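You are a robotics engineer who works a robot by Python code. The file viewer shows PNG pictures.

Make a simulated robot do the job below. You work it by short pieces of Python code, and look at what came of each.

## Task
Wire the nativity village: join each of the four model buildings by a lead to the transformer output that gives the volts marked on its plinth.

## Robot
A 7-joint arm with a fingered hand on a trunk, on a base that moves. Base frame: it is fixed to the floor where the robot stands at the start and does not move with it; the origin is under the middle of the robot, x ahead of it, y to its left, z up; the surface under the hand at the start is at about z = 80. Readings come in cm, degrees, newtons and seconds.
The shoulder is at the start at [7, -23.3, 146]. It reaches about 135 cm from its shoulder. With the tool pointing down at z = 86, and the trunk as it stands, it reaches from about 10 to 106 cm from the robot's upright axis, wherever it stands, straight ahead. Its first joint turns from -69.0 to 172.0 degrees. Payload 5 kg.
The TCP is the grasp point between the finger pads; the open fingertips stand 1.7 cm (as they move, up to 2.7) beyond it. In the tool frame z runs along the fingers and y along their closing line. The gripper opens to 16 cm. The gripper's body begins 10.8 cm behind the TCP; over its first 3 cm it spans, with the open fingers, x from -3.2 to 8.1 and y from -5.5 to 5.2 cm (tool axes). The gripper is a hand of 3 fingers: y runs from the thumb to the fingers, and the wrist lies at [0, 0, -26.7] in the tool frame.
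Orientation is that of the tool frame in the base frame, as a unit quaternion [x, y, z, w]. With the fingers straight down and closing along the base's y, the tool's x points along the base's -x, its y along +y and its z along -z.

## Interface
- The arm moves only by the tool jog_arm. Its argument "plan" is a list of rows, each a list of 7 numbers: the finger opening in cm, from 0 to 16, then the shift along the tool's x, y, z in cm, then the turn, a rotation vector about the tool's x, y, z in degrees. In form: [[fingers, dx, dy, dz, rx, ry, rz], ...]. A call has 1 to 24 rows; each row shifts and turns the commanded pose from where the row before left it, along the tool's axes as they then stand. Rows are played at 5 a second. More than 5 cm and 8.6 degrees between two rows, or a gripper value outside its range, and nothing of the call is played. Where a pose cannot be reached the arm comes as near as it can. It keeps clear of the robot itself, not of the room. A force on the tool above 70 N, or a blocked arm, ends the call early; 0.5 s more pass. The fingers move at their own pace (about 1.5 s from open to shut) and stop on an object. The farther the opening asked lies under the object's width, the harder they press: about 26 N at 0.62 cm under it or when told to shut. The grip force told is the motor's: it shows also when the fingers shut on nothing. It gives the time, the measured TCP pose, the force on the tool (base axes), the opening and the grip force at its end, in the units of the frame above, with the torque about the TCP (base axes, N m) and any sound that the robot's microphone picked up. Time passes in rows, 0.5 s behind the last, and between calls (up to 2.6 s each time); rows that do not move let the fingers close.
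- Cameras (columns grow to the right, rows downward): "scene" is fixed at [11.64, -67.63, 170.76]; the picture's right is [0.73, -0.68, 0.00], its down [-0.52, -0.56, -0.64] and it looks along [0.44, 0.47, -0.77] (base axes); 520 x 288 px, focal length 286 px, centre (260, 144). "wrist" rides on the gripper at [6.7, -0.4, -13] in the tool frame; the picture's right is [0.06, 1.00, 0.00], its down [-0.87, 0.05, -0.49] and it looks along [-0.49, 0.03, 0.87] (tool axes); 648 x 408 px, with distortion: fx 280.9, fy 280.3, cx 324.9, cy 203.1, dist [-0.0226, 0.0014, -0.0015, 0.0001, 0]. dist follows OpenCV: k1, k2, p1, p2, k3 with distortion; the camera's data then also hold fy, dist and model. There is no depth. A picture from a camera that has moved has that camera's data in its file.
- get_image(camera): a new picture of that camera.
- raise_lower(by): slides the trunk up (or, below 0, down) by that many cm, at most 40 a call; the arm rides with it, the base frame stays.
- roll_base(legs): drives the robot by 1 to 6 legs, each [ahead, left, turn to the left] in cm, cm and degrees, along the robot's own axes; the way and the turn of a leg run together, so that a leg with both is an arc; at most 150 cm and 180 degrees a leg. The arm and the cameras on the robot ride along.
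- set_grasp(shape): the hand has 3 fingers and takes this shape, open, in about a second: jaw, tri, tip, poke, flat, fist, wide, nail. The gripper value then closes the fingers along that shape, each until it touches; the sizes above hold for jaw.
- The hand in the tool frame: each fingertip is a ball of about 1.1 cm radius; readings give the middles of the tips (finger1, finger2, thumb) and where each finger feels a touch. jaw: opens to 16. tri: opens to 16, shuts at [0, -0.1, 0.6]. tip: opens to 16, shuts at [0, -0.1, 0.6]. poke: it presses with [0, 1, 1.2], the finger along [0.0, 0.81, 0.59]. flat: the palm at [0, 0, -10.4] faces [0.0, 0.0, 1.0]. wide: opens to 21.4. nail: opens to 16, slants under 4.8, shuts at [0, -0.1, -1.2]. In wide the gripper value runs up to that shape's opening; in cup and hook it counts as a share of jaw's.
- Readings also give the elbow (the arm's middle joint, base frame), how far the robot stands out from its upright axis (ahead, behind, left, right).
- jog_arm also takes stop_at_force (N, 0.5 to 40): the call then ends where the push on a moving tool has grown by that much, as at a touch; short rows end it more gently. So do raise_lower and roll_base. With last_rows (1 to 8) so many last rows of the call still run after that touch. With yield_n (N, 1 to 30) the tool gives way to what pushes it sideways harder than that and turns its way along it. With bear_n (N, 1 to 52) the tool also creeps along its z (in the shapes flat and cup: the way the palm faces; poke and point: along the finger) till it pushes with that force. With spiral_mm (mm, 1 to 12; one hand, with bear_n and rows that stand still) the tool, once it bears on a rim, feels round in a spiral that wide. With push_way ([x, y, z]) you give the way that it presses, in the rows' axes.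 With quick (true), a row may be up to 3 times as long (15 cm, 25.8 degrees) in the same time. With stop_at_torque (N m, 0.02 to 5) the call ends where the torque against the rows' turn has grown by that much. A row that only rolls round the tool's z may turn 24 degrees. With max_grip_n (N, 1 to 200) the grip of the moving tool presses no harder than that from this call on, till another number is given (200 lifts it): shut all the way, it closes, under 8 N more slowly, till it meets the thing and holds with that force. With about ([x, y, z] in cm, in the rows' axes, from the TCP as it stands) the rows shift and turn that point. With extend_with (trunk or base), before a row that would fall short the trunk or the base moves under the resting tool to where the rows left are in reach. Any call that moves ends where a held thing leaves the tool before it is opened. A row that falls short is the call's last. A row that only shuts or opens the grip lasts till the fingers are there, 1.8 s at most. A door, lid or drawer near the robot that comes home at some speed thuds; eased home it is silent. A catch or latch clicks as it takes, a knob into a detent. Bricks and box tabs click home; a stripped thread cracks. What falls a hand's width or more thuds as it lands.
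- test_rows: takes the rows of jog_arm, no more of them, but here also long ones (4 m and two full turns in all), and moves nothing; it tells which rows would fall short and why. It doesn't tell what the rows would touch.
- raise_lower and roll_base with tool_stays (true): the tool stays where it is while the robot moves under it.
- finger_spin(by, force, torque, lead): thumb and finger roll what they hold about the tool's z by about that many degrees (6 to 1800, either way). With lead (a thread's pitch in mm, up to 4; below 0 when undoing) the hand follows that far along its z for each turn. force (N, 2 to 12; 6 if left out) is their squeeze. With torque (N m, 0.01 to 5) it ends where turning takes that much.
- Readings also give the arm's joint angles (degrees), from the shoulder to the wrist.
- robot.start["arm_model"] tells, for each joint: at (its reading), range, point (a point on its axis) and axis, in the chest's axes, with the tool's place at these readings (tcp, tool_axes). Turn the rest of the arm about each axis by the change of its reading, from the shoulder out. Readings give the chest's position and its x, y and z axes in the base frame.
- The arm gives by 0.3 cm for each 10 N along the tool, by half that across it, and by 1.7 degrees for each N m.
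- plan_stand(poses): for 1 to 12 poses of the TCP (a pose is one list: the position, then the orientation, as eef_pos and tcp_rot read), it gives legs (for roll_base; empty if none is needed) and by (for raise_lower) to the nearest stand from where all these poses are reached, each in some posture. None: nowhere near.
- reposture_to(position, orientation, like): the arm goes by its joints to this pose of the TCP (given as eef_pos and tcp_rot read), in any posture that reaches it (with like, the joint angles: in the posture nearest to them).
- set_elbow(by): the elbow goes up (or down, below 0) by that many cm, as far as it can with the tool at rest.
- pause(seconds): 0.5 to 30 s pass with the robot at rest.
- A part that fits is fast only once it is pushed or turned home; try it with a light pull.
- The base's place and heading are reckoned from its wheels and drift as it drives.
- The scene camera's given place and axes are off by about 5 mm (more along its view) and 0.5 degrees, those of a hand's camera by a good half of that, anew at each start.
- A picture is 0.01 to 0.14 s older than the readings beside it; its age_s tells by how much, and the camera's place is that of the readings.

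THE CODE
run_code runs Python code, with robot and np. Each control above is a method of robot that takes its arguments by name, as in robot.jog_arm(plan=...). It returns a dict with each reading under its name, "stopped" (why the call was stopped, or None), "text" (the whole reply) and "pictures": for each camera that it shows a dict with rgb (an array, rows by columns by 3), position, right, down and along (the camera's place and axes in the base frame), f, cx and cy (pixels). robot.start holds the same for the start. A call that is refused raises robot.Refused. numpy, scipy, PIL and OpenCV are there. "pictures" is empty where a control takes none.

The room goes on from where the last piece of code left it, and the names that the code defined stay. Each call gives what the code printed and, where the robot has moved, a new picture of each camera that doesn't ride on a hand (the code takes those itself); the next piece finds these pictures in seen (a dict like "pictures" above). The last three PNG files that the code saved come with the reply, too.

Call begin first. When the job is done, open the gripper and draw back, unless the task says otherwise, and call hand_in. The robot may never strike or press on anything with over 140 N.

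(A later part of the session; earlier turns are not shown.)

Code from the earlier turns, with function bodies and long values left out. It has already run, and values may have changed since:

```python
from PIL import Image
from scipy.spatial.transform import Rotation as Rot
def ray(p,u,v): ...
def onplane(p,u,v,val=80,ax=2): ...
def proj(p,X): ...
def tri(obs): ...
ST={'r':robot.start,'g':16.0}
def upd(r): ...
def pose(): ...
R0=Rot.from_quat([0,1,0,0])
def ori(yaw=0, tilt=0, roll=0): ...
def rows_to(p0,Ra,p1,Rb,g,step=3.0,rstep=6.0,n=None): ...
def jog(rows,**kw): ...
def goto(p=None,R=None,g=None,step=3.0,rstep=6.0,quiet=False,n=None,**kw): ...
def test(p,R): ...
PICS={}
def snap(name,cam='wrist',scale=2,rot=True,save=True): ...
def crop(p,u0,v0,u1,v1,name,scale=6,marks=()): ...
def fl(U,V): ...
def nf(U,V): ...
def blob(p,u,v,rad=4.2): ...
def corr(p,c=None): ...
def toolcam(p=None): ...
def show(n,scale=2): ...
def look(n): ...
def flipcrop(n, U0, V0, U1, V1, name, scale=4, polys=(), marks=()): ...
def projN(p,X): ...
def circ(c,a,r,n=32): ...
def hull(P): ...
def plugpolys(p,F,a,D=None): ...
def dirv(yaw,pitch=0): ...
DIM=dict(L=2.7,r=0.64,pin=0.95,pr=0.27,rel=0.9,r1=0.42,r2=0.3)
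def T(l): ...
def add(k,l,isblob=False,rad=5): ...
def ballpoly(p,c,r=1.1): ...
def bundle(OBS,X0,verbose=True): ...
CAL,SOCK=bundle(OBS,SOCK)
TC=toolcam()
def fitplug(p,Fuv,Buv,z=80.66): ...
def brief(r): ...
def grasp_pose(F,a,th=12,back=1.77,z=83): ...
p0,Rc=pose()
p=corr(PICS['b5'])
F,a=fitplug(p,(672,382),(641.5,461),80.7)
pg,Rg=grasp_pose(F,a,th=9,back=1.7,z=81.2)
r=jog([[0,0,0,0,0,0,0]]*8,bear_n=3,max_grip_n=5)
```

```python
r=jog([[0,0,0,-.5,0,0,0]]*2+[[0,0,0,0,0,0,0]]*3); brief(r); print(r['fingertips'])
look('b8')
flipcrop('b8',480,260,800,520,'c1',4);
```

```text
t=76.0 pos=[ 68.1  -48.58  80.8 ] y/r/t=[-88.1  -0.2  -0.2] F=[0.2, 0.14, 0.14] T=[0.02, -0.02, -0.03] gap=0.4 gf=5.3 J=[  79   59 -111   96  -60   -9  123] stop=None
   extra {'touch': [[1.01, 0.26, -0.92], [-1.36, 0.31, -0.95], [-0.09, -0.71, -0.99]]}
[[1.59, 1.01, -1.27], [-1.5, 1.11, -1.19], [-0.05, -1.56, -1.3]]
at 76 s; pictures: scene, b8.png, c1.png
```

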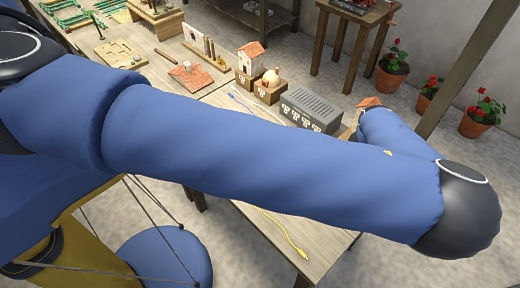

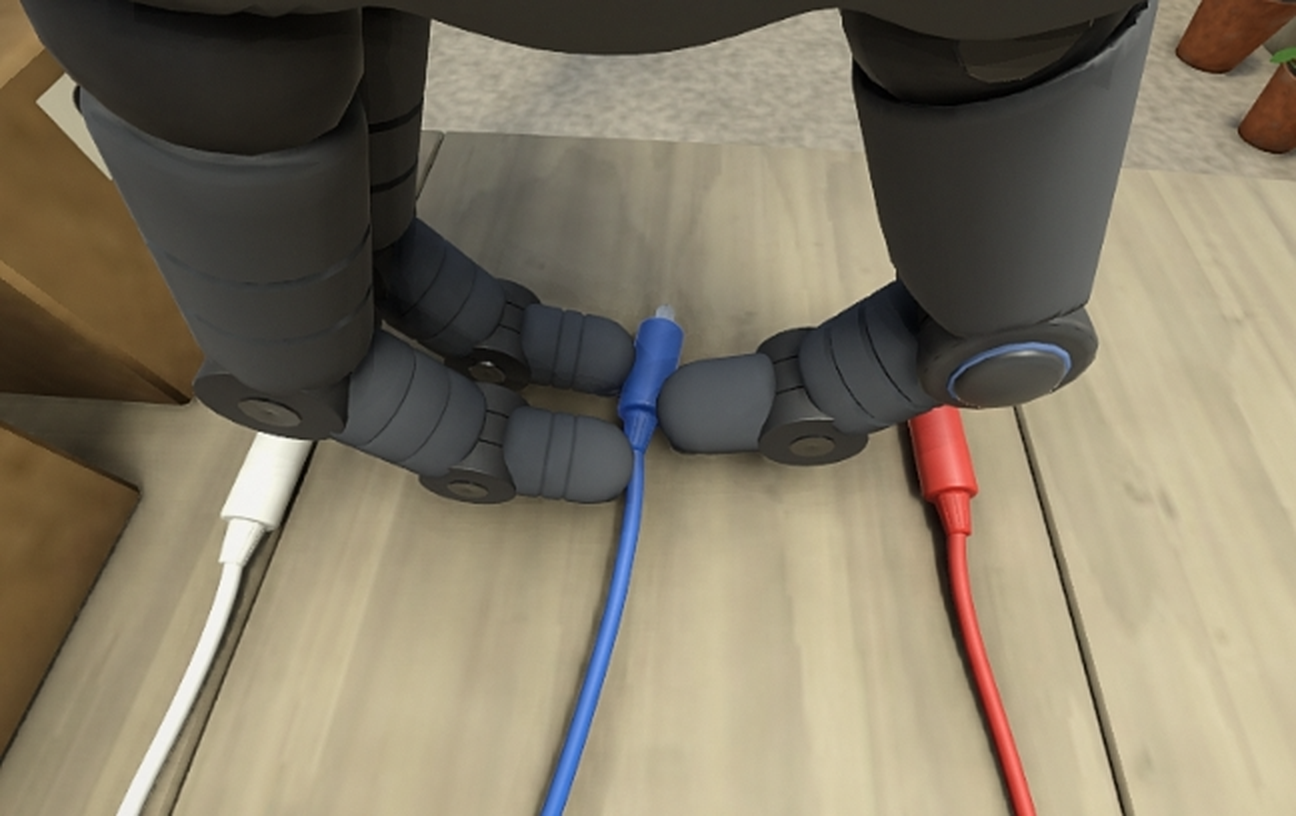

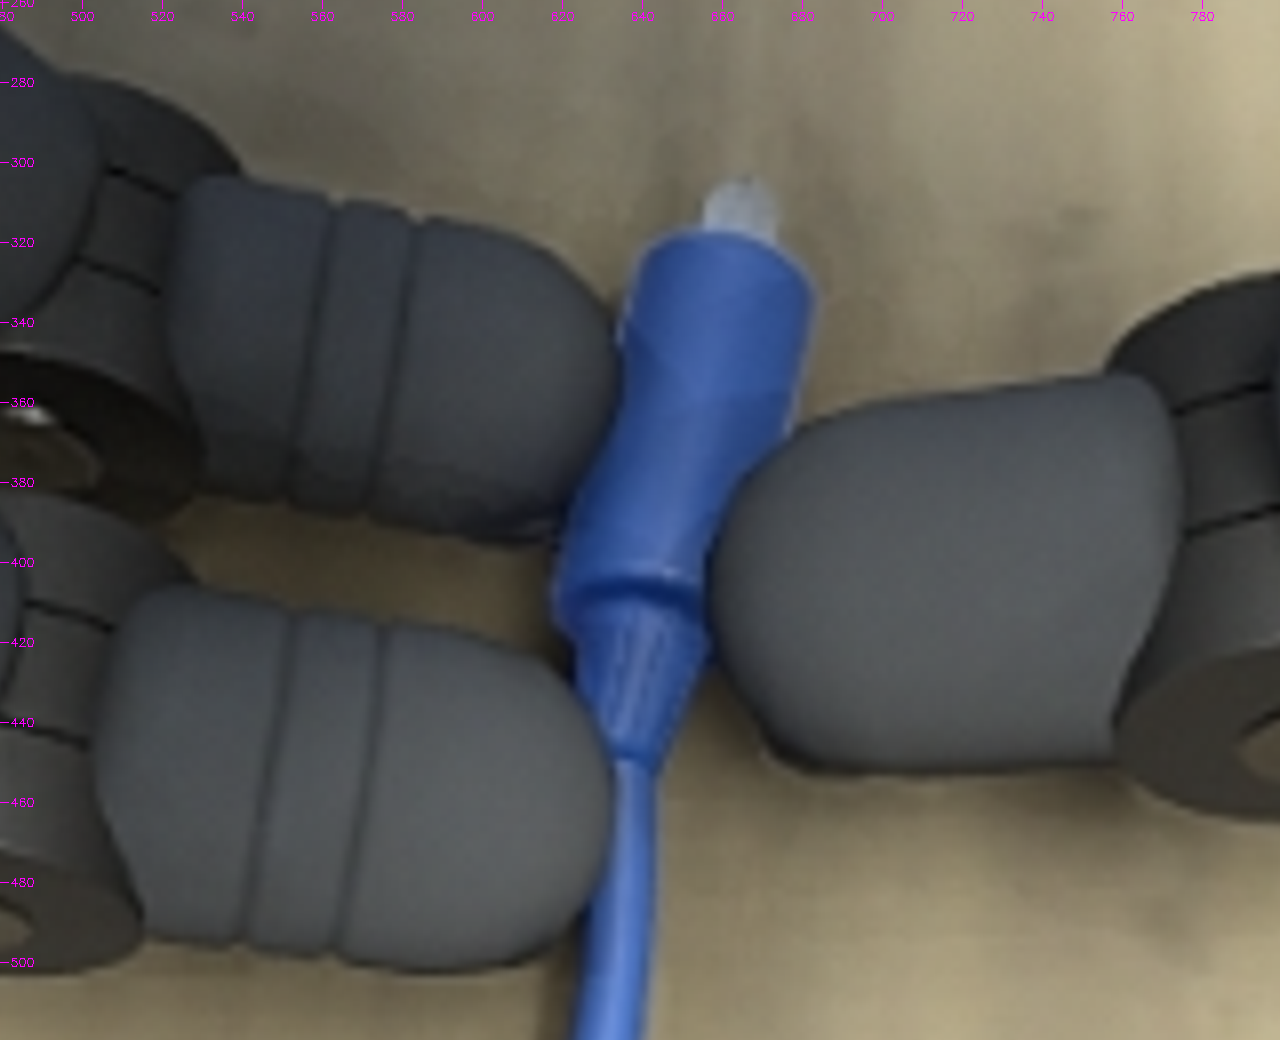

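```python
Ft,at=fitplug(TC,(661.5,329),(640,415),-0.76)
r=jog([[0,0,0,0,0,0,0]]*8,max_grip_n=12); brief(r); print(r['fingertips'])
look('b9')
flipcrop('b9',480,260,800,520,'c1',4,polys=plugpolys(TC,Ft,at));
```

```text
len 2.79 front [-2.66 -0.44 -0.76] yaw -171.1
t=77.7 pos=[ 68.09 -48.57  80.8 ] y/r/t=[-88.1  -0.2  -0.2] F=[-0.02, -0.03, 0.06] T=[-0.01, 0.02, 0.04] gap=0.34 gf=12.0 J=[  79   59 -111   96  -60   -9  123] stop=None
   extra {'touch': [[0.99, 0.38, -0.91], [-1.36, 0.26, -1.06], [-0.1, -0.77, -1.03]]}
[[1.59, 1.01, -1.27], [-1.44, 1.08, -1.18], [-0.03, -1.56, -1.44]]
at 78 s; pictures: scene, b9.png, c1.png
```

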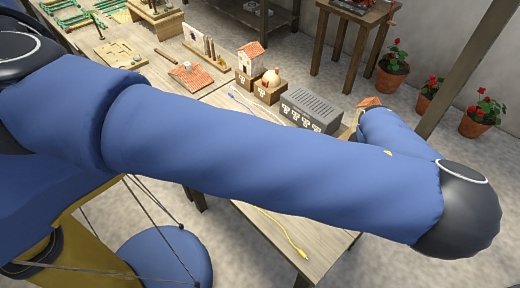

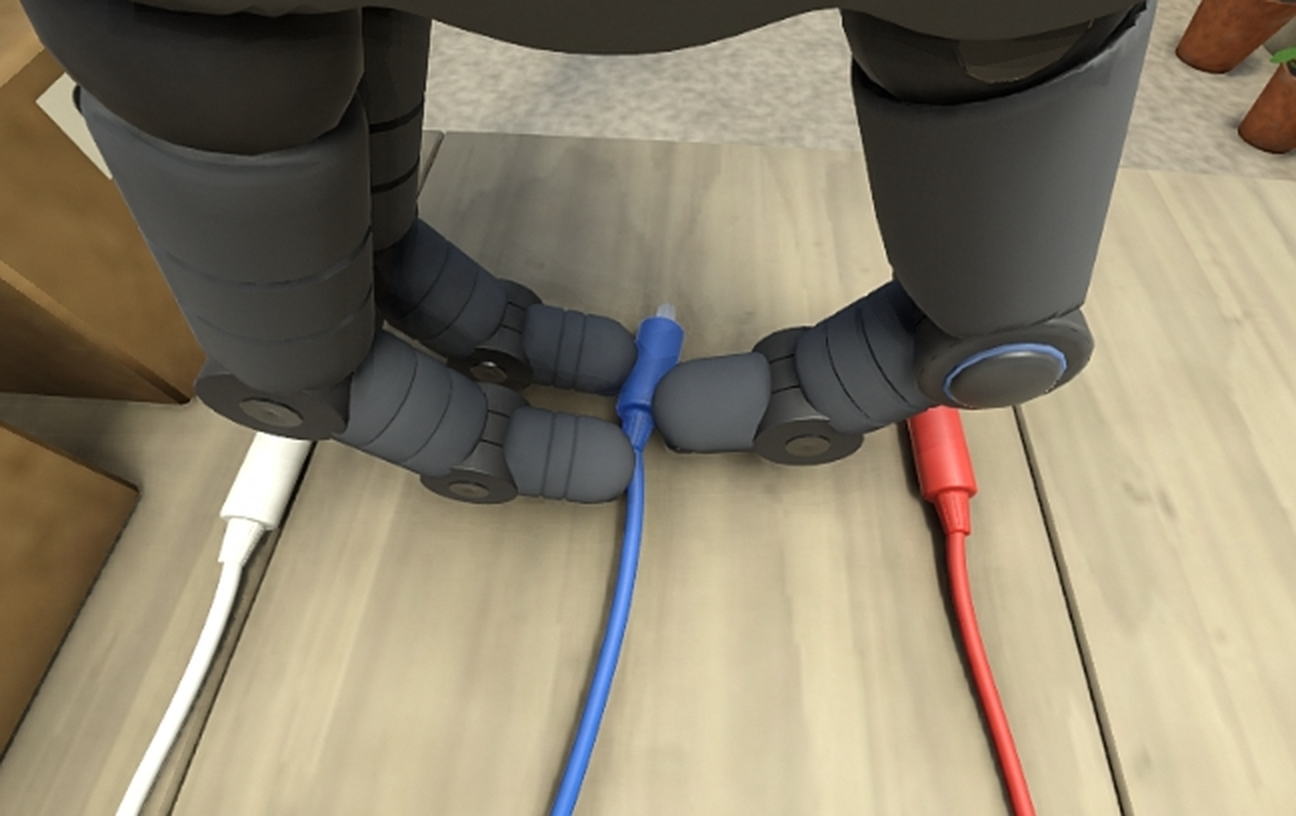

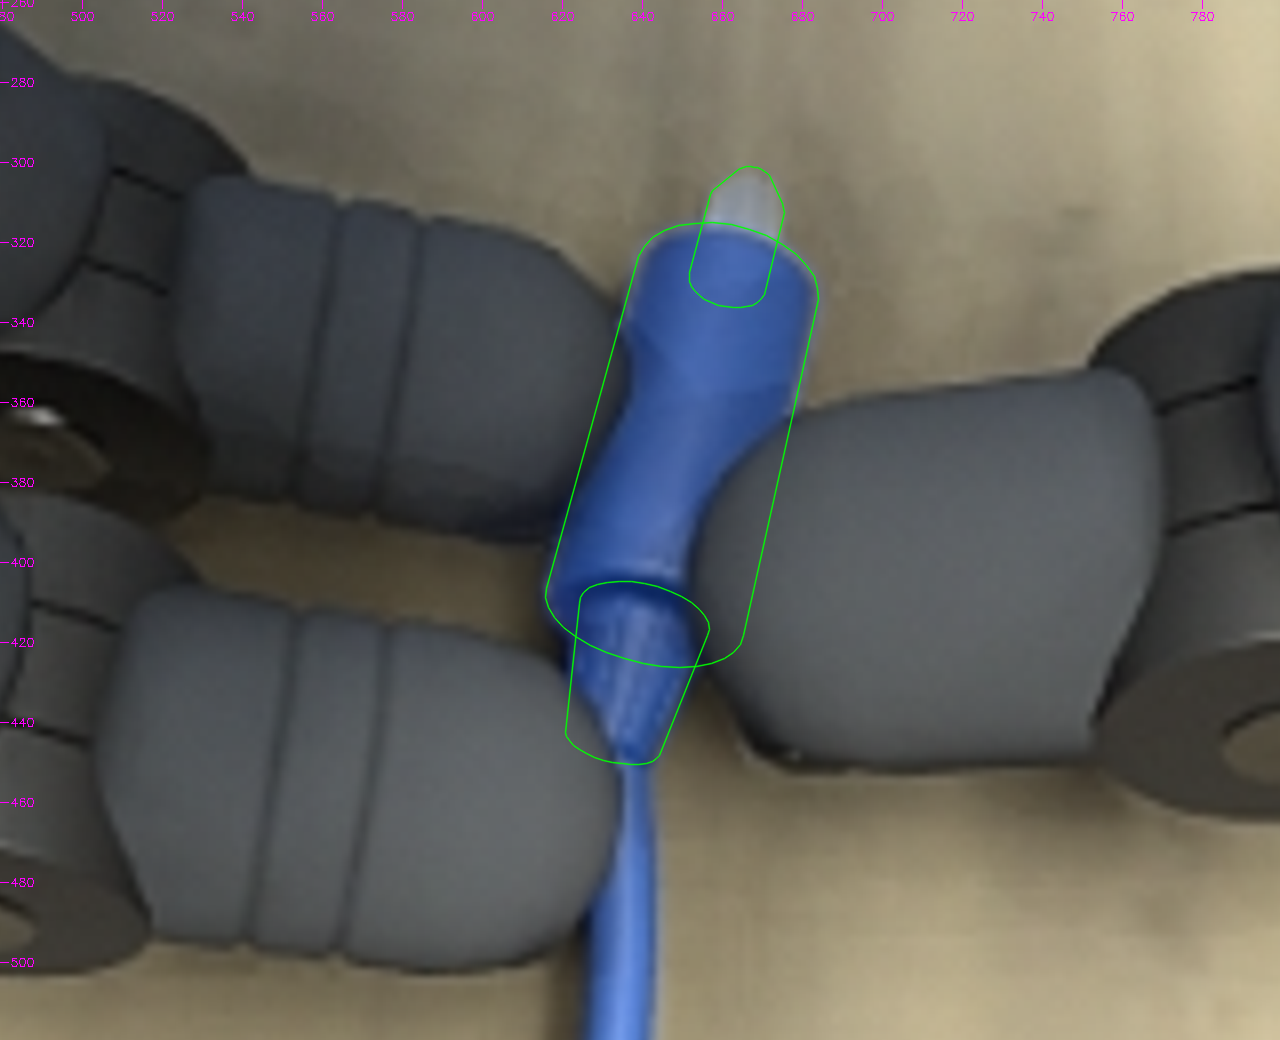

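```python
WY=0.8; NW=dirv(WY)
def hand_for(sock,Ft,at,dist,tilt=0,roll=0,dyaw=0,dy=0,dz=0):
    # dist: pin tip distance in front of the wall (negative: inside)
    at=np.array(at)/np.linalg.norm(at)
    th=np.degrees(np.arctan2(-at[1],-at[0])); ph=np.degrees(np.arcsin(at[2]))  # ph>0: nose down in the hand
    R=Rot.from_euler('z',WY+dyaw,degrees=True)*Rot.from_euler('x',roll,degrees=True)*Rot.from_euler('y',-(tilt+ph),degrees=True)*Rot.from_euler('z',th,degrees=True)*R0
    tip=np.array(Ft)+at*DIM['pin']
    tgt=np.array(sock)-NW*dist+dy*dirv(WY+90)+[0,0,dz]
    return tgt-R.apply(tip),R
Ft,at=fitplug(TC,(661.5,330),(639,415),-0.76)
p1,R1=hand_for(SOCK['T3'],Ft,at,6,tilt=2); print(p1,R1.apply(at))
p0,Rc=pose()
goto(p0+[0,0,5],Rc,g=0,step=.8)
goto([66,-32,86.5],ori(-30,0),step=1.5,rstep=4)
look('b10')
goto(p1+[0,0,2],R1,step=1.5,rstep=4)
look('b11');
```

```text
len 2.76 front [-2.64 -0.45 -0.76] yaw -170.5
[71.06 -8.49 82.91] [1.   0.01 0.03]
t=79.6 pos=[ 68.13 -48.44  85.76] y/r/t=[-88.1  -0.1  -0.1] F=[0.6, 0.5, -0.1] T=[-0.02, 0.02, 0.0] gap=0.27 gf=12.2 J=[  82   61 -109   99  -65   -8  125] stop=None
   extra {'touch': [[0.95, 0.29, -0.85], [-1.19, 0.4, -0.51], [-0.45, -0.56, -0.55]]}
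t=83.2 pos=[ 65.84 -31.84  86.44] y/r/t=[-29.7  -0.3  -0.3] F=[0.0, 1.1, 0.0] T=[-0.02, 0.06, -0.01] gap=0.27 gf=12.2 J=[  85   50 -114  108  -65  -12   86] stop=None
   extra {'touch': [[0.91, 0.3, -0.75], [-1.24, 0.38, -0.46], [-0.41, -0.62, -0.63]]}
t=87.5 pos=[71.17 -8.51 85.07] y/r/t=[10.2 -0.2  2.2] F=[-0.4, 0.8, -0.4] T=[0.0, -0.02, -0.03] gap=0.26 gf=12.4 J=[  86   26 -115  100  -64  -11   63] stop=None
   extra {'touch': [[0.92, 0.37, -0.8], [-1.14, 0.29, -0.53], [-0.47, -0.63, -0.51]]}
at 88 s; pictures: scene, b10.png, b11.png
```

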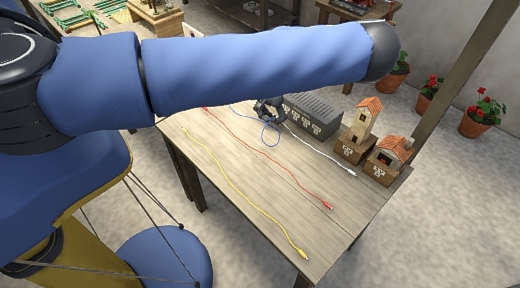

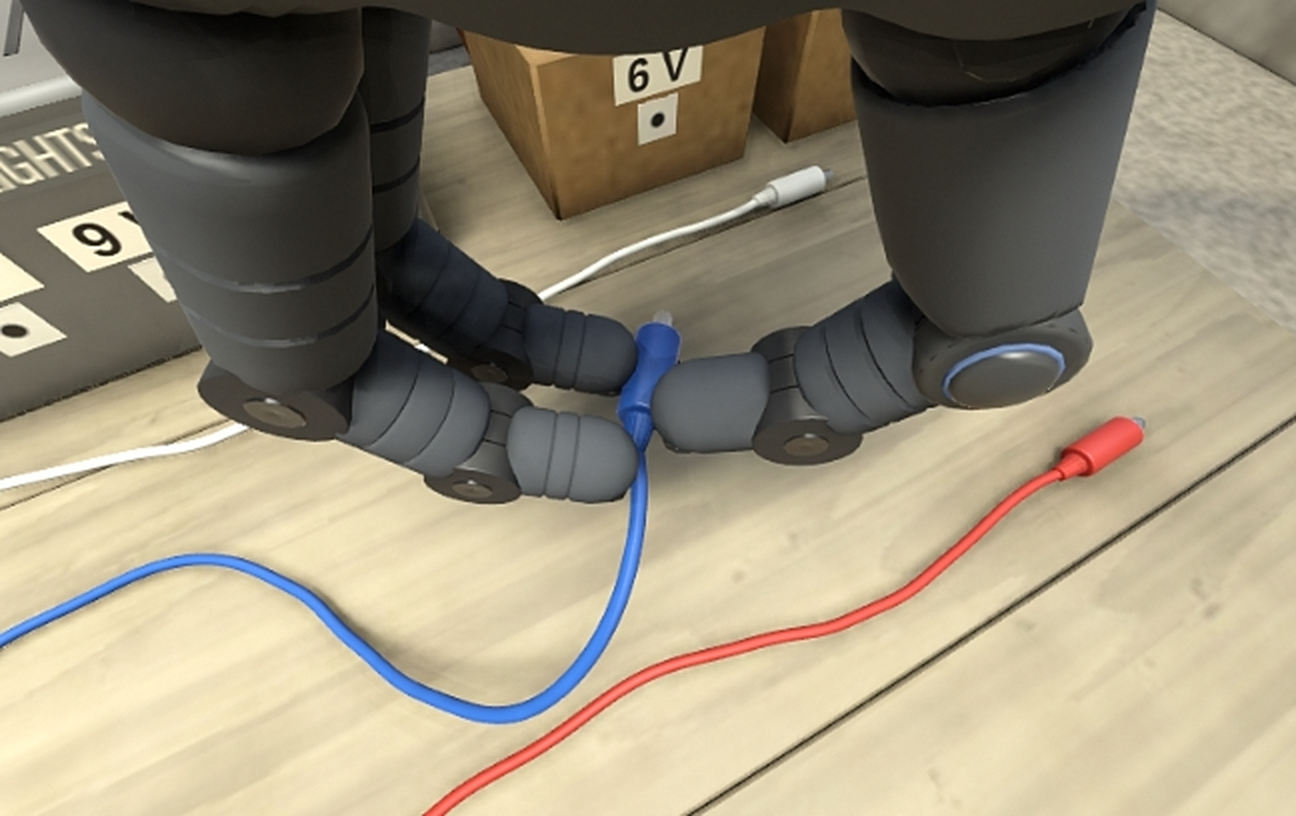

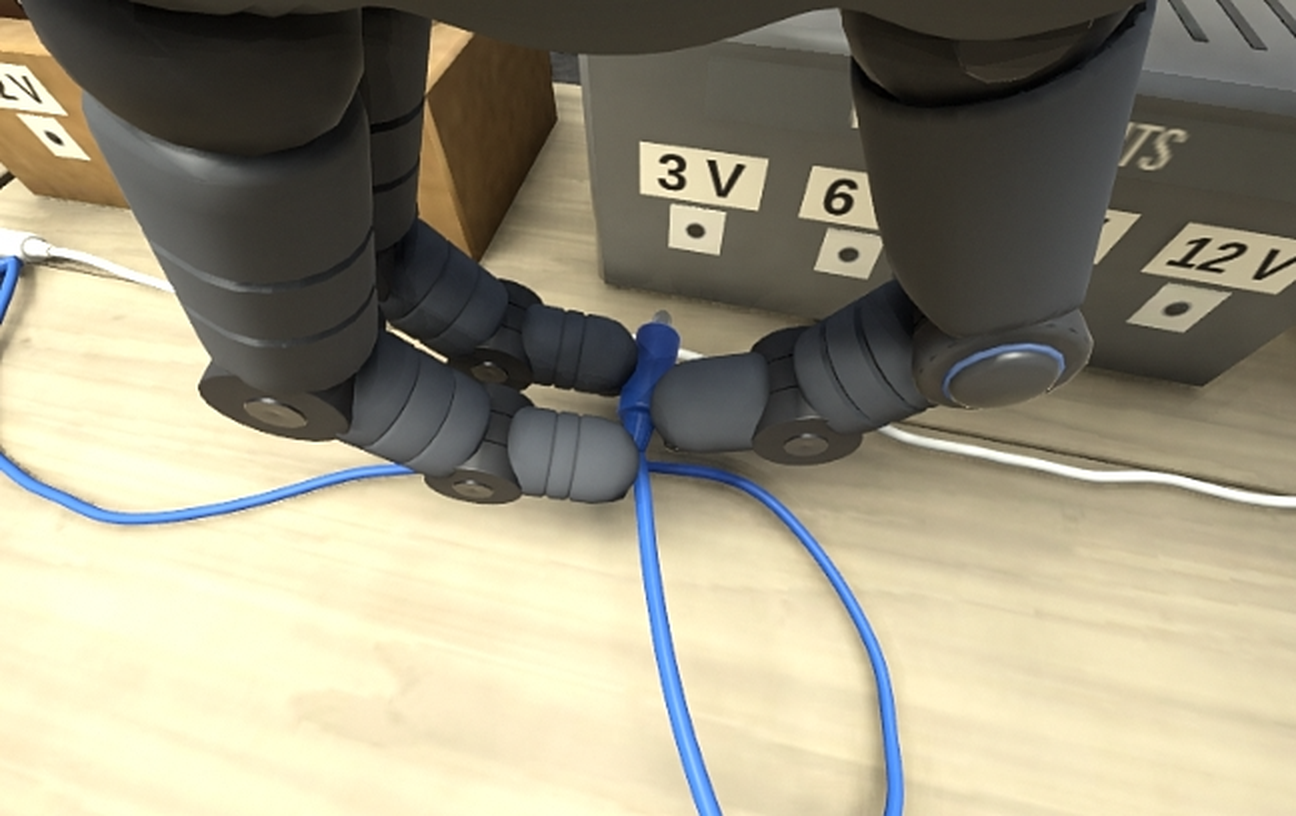

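```python
p=corr(PICS['b11'])
for k,(U,V) in dict(T3=(696,231),T6=(848,255),T12=(1180,309)).items():
    u,v=blob(PICS['b11'],*fl(U,V),7); o,d=ray(p,u,v); X=o+d*((SOCK[k]-o)@NW)/(d@NW); print(k,X,X-SOCK[k])
a1=flipcrop('b9',600,290,710,470,None,6,polys=plugpolys(TC,Ft,at))
a2=flipcrop('b11',600,290,710,470,None,6,polys=plugpolys(TC,Ft,at))
Image.fromarray(np.hstack([a1,a2])).save('c1.png')
```

```text
T3 [80.66 -8.33 83.76] [-0.    0.03 -0.04]
T6 [ 80.67 -13.96  83.83] [-0.    0.03 -0.04]
T12 [ 80.86 -25.25  83.8 ] [ 0.   -0.03 -0.03]
at 88 s; pictures: c1.png
```

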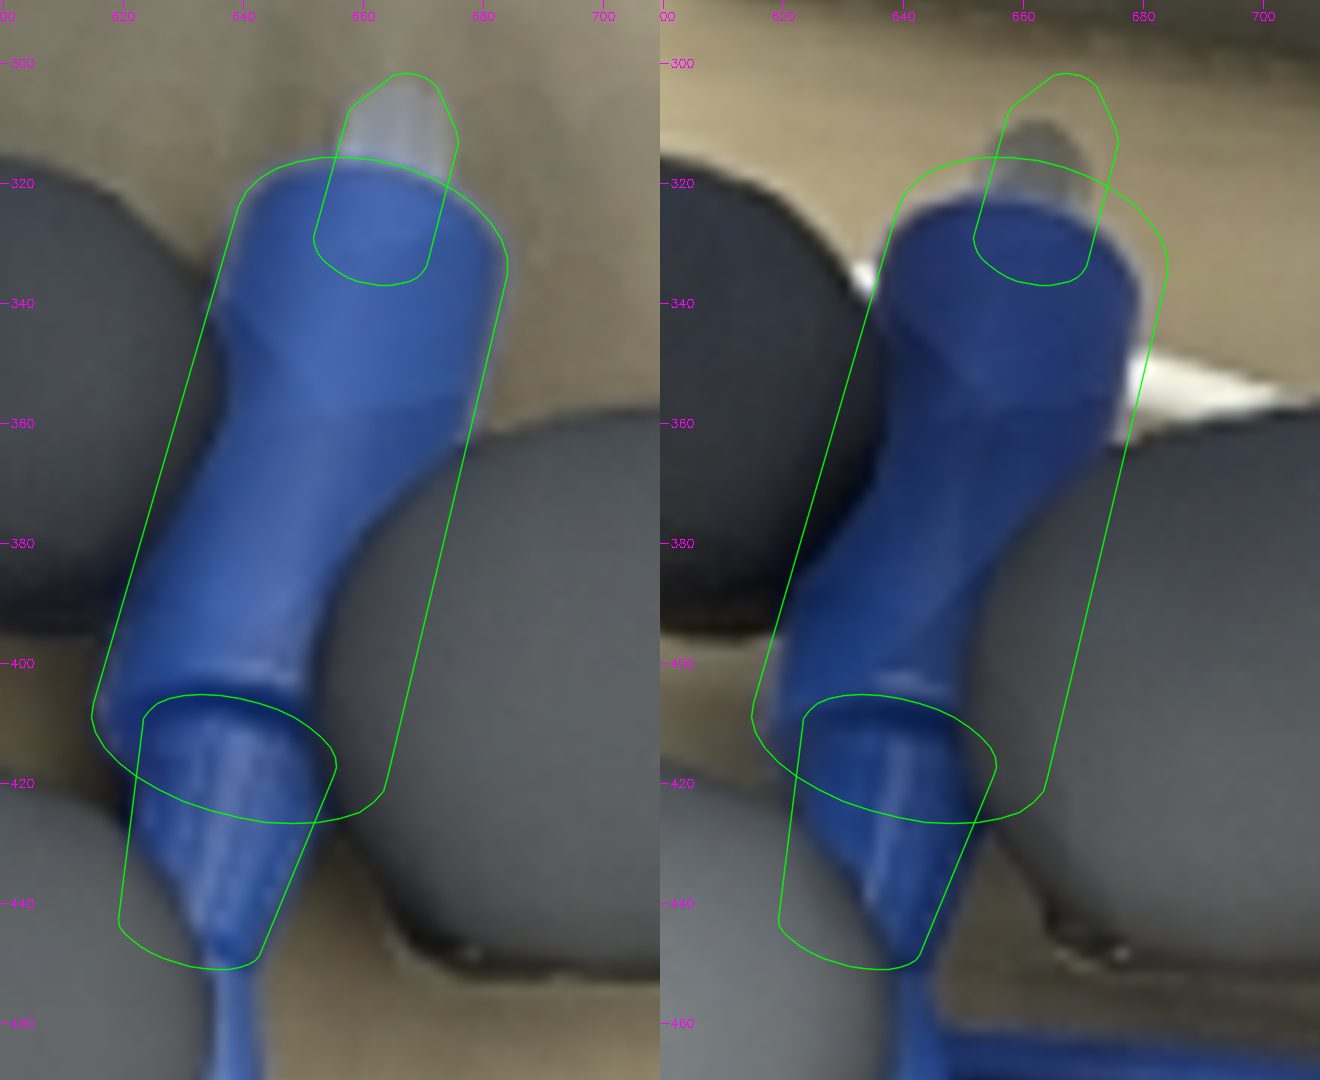

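```python
from scipy.optimize import brentq
def inhand(Fuv,Buv,zb=-0.74,L=2.76):
    B=onplane(TC,*fl(*Buv),zb)
    z=brentq(lambda z: np.linalg.norm(onplane(TC,*fl(*Fuv),z)-B)-L,zb-1.0,zb+1.5)
    F=onplane(TC,*fl(*Fuv),z); a=(F-B)/L
    print('inhand F',F,'theta',np.degrees(np.arctan2(-a[1],-a[0])).round(1),'nose down',np.degrees(np.arcsin(a[2])).round(1))
    return F-a*(L-DIM['L'])/2,a
Ft,at=inhand((658,336),(640.5,416),-0.72)
p1,R1=hand_for(SOCK['T3'],Ft,at,1.0,tilt=0)
goto(p1-NW*2,R1,step=.8)
goto(p1,R1,step=.4,stop_at_force=3)
look('b12')
def sockview(n,k,name='c1',box=(590,240,730,470)):
    p=corr(PICS[n]); c=circ(SOCK[k],NW,.3)
    return flipcrop(n,*box,name,5,polys=plugpolys(TC,Ft,at)+[projN(p,c)])
sockview('b12','T3');
```

```text
inhand F [-2.67 -0.36 -0.48] theta 6.8 nose down 5.1
t=89.0 pos=[74.24 -8.72 82.98] y/r/t=[ 7.8 -0.5  5.1] F=[0.2, 0.2, -0.4] T=[0.0, 0.02, 0.02] gap=0.25 gf=11.3 J=[  84   26 -115   97  -62  -13   62] stop=None
   extra {'touch': [[0.88, 0.33, -0.83], [-1.18, 0.4, -0.52], [-0.44, -0.56, -0.64]]}
t=90.3 pos=[76.1  -8.38 83.09] y/r/t=[ 7.8 -0.5  5.1] F=[-0.9, 0.6, -0.3] T=[0.0, -0.02, 0.0] gap=0.25 gf=12.2 J=[  84   25 -114   94  -62  -12   61] stop=None
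   extra {'touch': [[0.84, 0.2, -0.77], [-1.16, 0.44, -0.53], [-0.39, -0.66, -0.51]]}
at 90 s; pictures: scene, b12.png, c1.png
```

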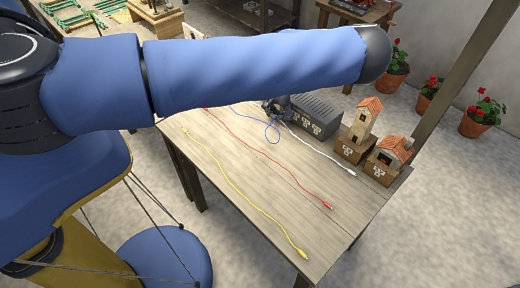

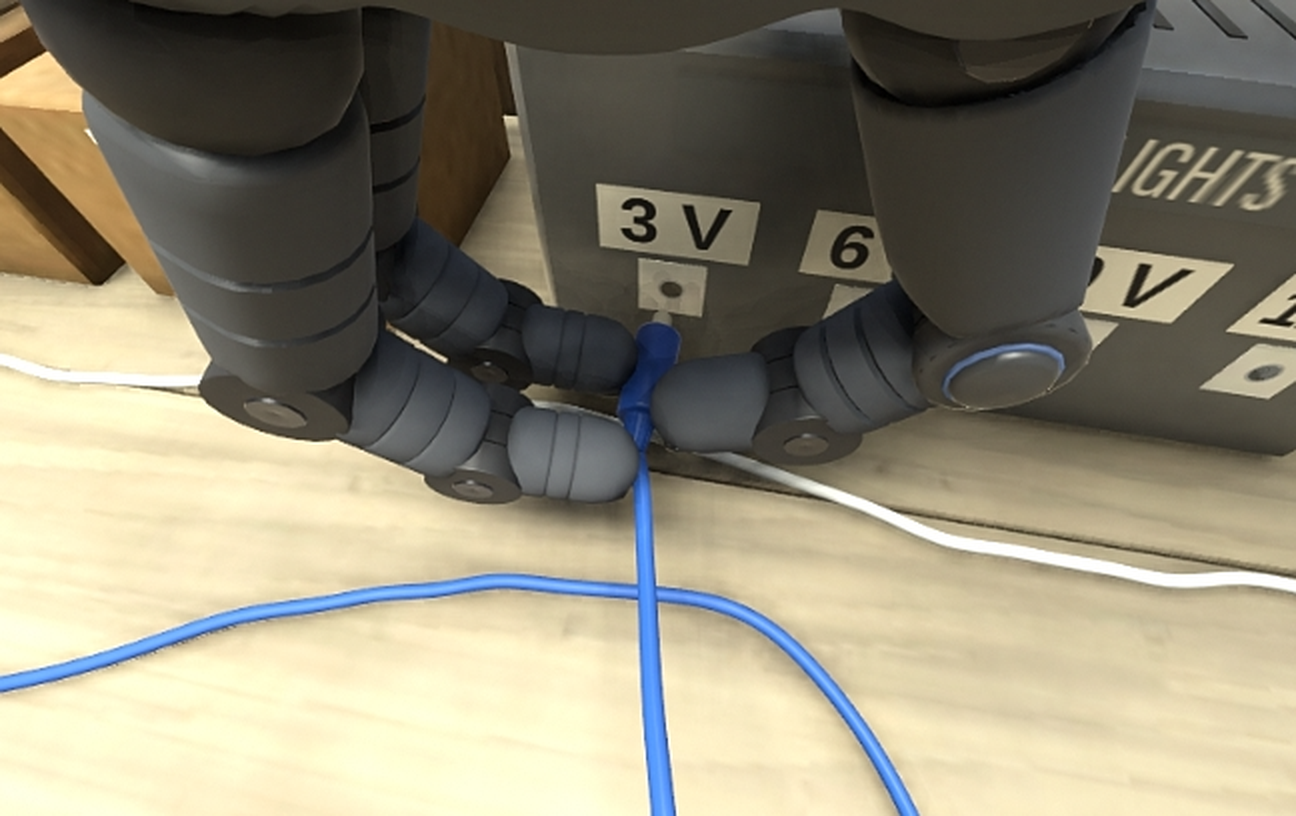

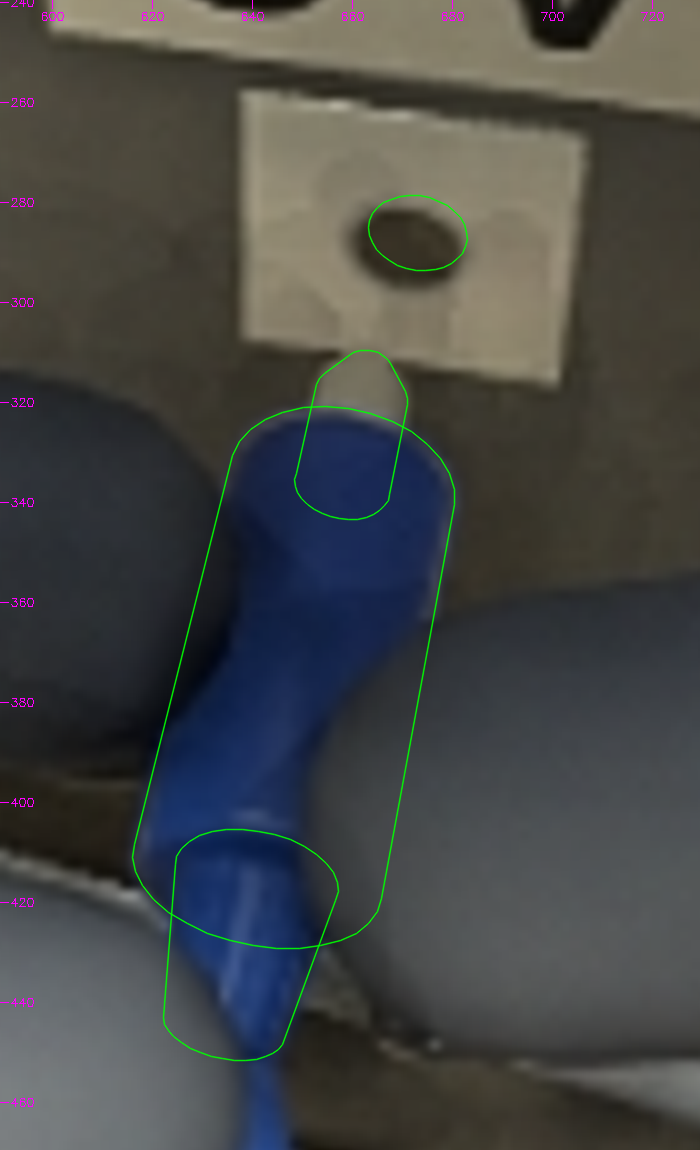

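```python
def rel(d,step=.3,g=None,hold=0,quiet=False,**kw):
    p0,Rc=pose(); d=np.array(d,float); n=int(max(1,np.ceil(np.linalg.norm(d)/step)))
    g=ST['g'] if g is None else g
    dt=Rc.inv().apply(d/n)
    r=jog([[g,*map(float,dt),0,0,0]]*n+[[g,0,0,0,0,0,0]]*hold,**kw)
    if not quiet: brief(r)
    return r
def worldcam(n):
    t,R=PICS[n]['tcp']; q=dict(TC); q['position']=t+R.apply(TC['position'])
    for k in('right','down','along'): q[k]=R.apply(TC[k])
    return q
def err(n,k,UV=None,rad=8.5):
    p=worldcam(n); t,R=PICS[n]['tcp']
    if UV is None:
        u,v=projN(p,SOCK[k])[0]; u,v=blob(PICS[n],u,v,rad)
    else: u,v=fl(*UV)
    o,d=ray(p,u,v); X=o+d*((SOCK[k]-o)@NW)/(d@NW)
    tip=t+R.apply(Ft+at*DIM['pin']); e=X-tip
    out=np.array([e@NW,e@dirv(WY+90),e[2]])
    print('hole px',round((647.25-u)*2,1),round((407.25-v)*2,1),'hole',X,'tip->hole (in,left,up)',out,'axis',R.apply(at).round(3).tolist())
    return out
def wl(a,b,c): return a*NW+b*dirv(WY+90)+np.array([0,0,c])
e=err('b12','T3')
rel(wl(e[0]-.45,e[1],e[2]),step=.2,hold=2)
look('b13'); e=err('b13','T3')
sockview('b13','T3');
```

```text
hole px 670.8 289.3 hole [80.66 -8.42 83.82] tip->hole (in,left,up) [ 1.   -0.07  0.01] axis [1.0, 0.017, 0.001]
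t=91.4 pos=[76.43 -8.33 83.07] y/r/t=[ 7.8 -0.5  5.1] F=[0.12, -0.27, -0.11] T=[0.02, 0.0, 0.02] gap=0.25 gf=12.2 J=[  84   25 -114   93  -62  -12   60] stop=None
   extra {'touch': [[0.93, 0.33, -0.81], [-1.24, 0.4, -0.47], [-0.45, -0.48, -0.53]]}
hole px 667.9 301.5 hole [80.66 -8.35 83.61] tip->hole (in,left,up) [ 0.67 -0.05 -0.18] axis [1.0, 0.017, 0.001]
at 91 s; pictures: scene, b13.png, c1.png
```

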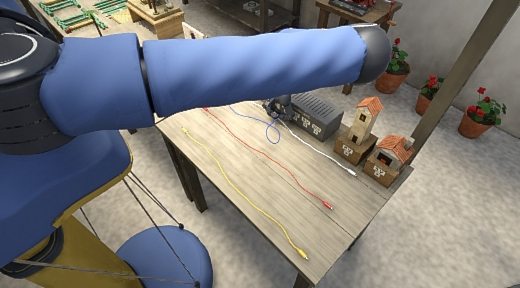

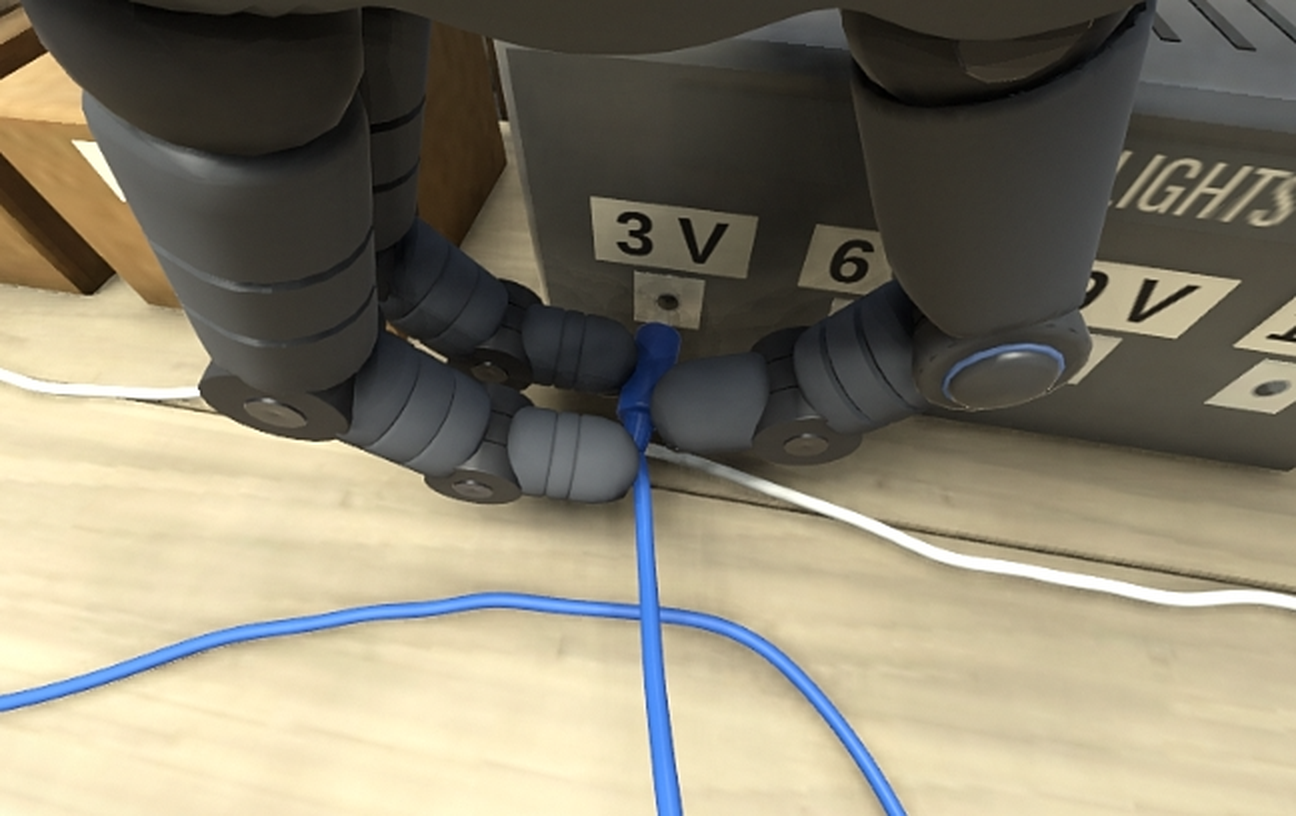

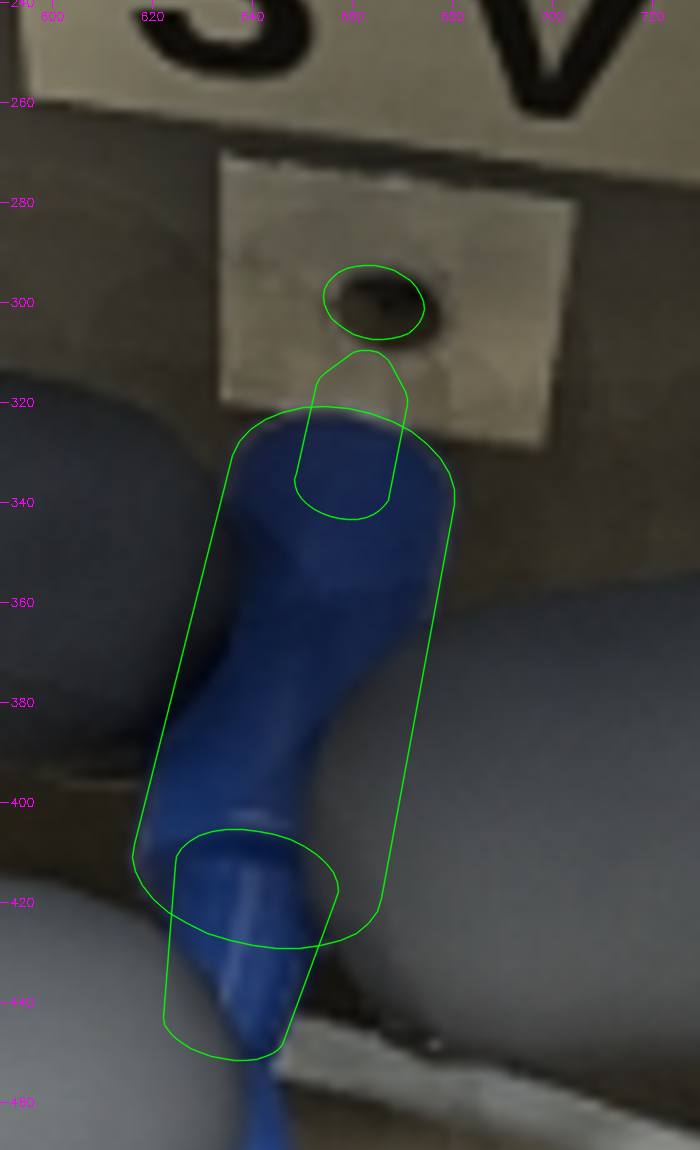

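```python
rel(wl(0,-.05,-.05),hold=1,quiet=True)
r=rel(wl(1.6,0,0),step=.1,stop_at_force=3)
look('b14'); sockview('b14','T3');
```

```text
t=94.0 pos=[77.11 -8.41 83.05] y/r/t=[ 7.8 -0.5  5.3] F=[-0.4, -0.2, 2.2] T=[-0.01, -0.06, -0.02] gap=0.25 gf=12.1 J=[  84   24 -115   93  -61  -11   60] stop=stopped in row 8: the force on the tool changed by as much as was asked; the commanded pose now lies on the row's line, as far along as the tool got
   extra {'touch': [[0.91, 0.27, -0.68], [-1.27, 0.38, -0.65], [-0.33, -0.68, -0.61]]}
at 94 s; pictures: scene, b14.png, c1.png
```

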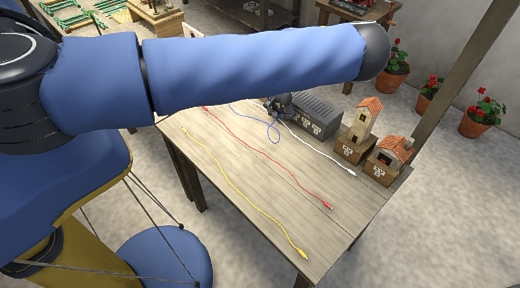

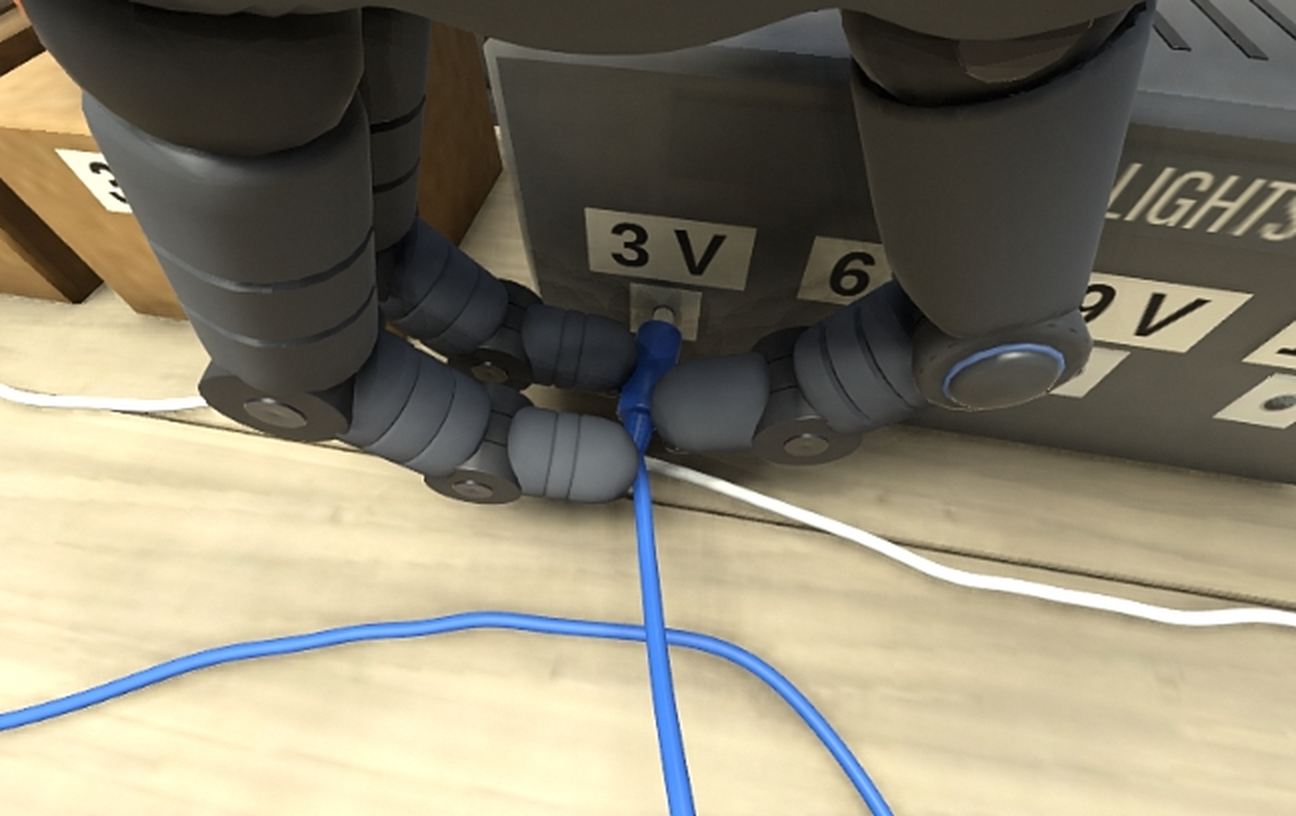

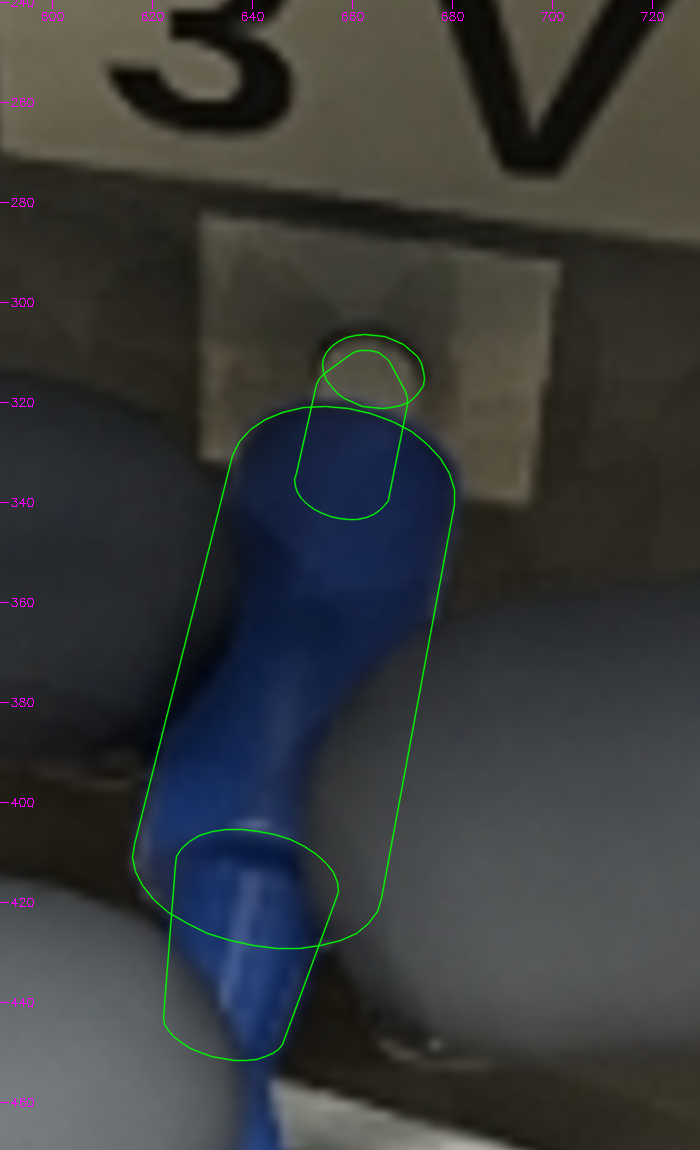

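```python
rel(wl(0,0.02,.1),hold=3)
r=rel(wl(1.0,0,0),step=.08,stop_at_force=5)
r=rel([0,0,0],hold=3)
look('b15'); sockview('b15','T3');
```

```text
t=94.8 pos=[77.   -8.27 83.24] y/r/t=[ 7.5 -0.6  5.1] F=[-0.74, -0.04, 0.21] T=[0.01, 0.02, -0.01] gap=0.21 gf=11.7 J=[  84   24 -115   93  -61  -11   60] stop=None
   extra {'touch': [[0.98, 0.29, -0.66], [-1.18, 0.36, -0.63], [-0.43, -0.75, -0.61]]}
t=96.5 pos=[77.21 -8.28 83.25] y/r/t=[ 7.5 -0.6  5.2] F=[-0.2, -0.9, -0.1] T=[0.0, 0.02, -0.04] gap=0.21 gf=12.0 J=[  84   24 -115   92  -61  -11   60] stop=stopped in row 6: the force on the tool changed by as much as was asked; the commanded pose now lies on the row's line, as far along as the tool got
   extra {'touch': [[0.93, 0.32, -0.64], [-1.2, 0.41, -0.58], [-0.41, -0.75, -0.48]]}
t=97.3 pos=[77.2  -8.28 83.27] y/r/t=[ 7.6 -0.4  5. ] F=[0.35, -1.56, -0.31] T=[0.05, -0.02, -0.04] gap=0.21 gf=12.1 J=[  84   24 -115   92  -61  -11   60] stop=None
   extra {'touch': [[0.82, 0.22, -0.69], [-1.09, 0.42, -0.43], [-0.39, -0.68, -0.48]]}
at 97 s; pictures: scene, b15.png, c1.png
```

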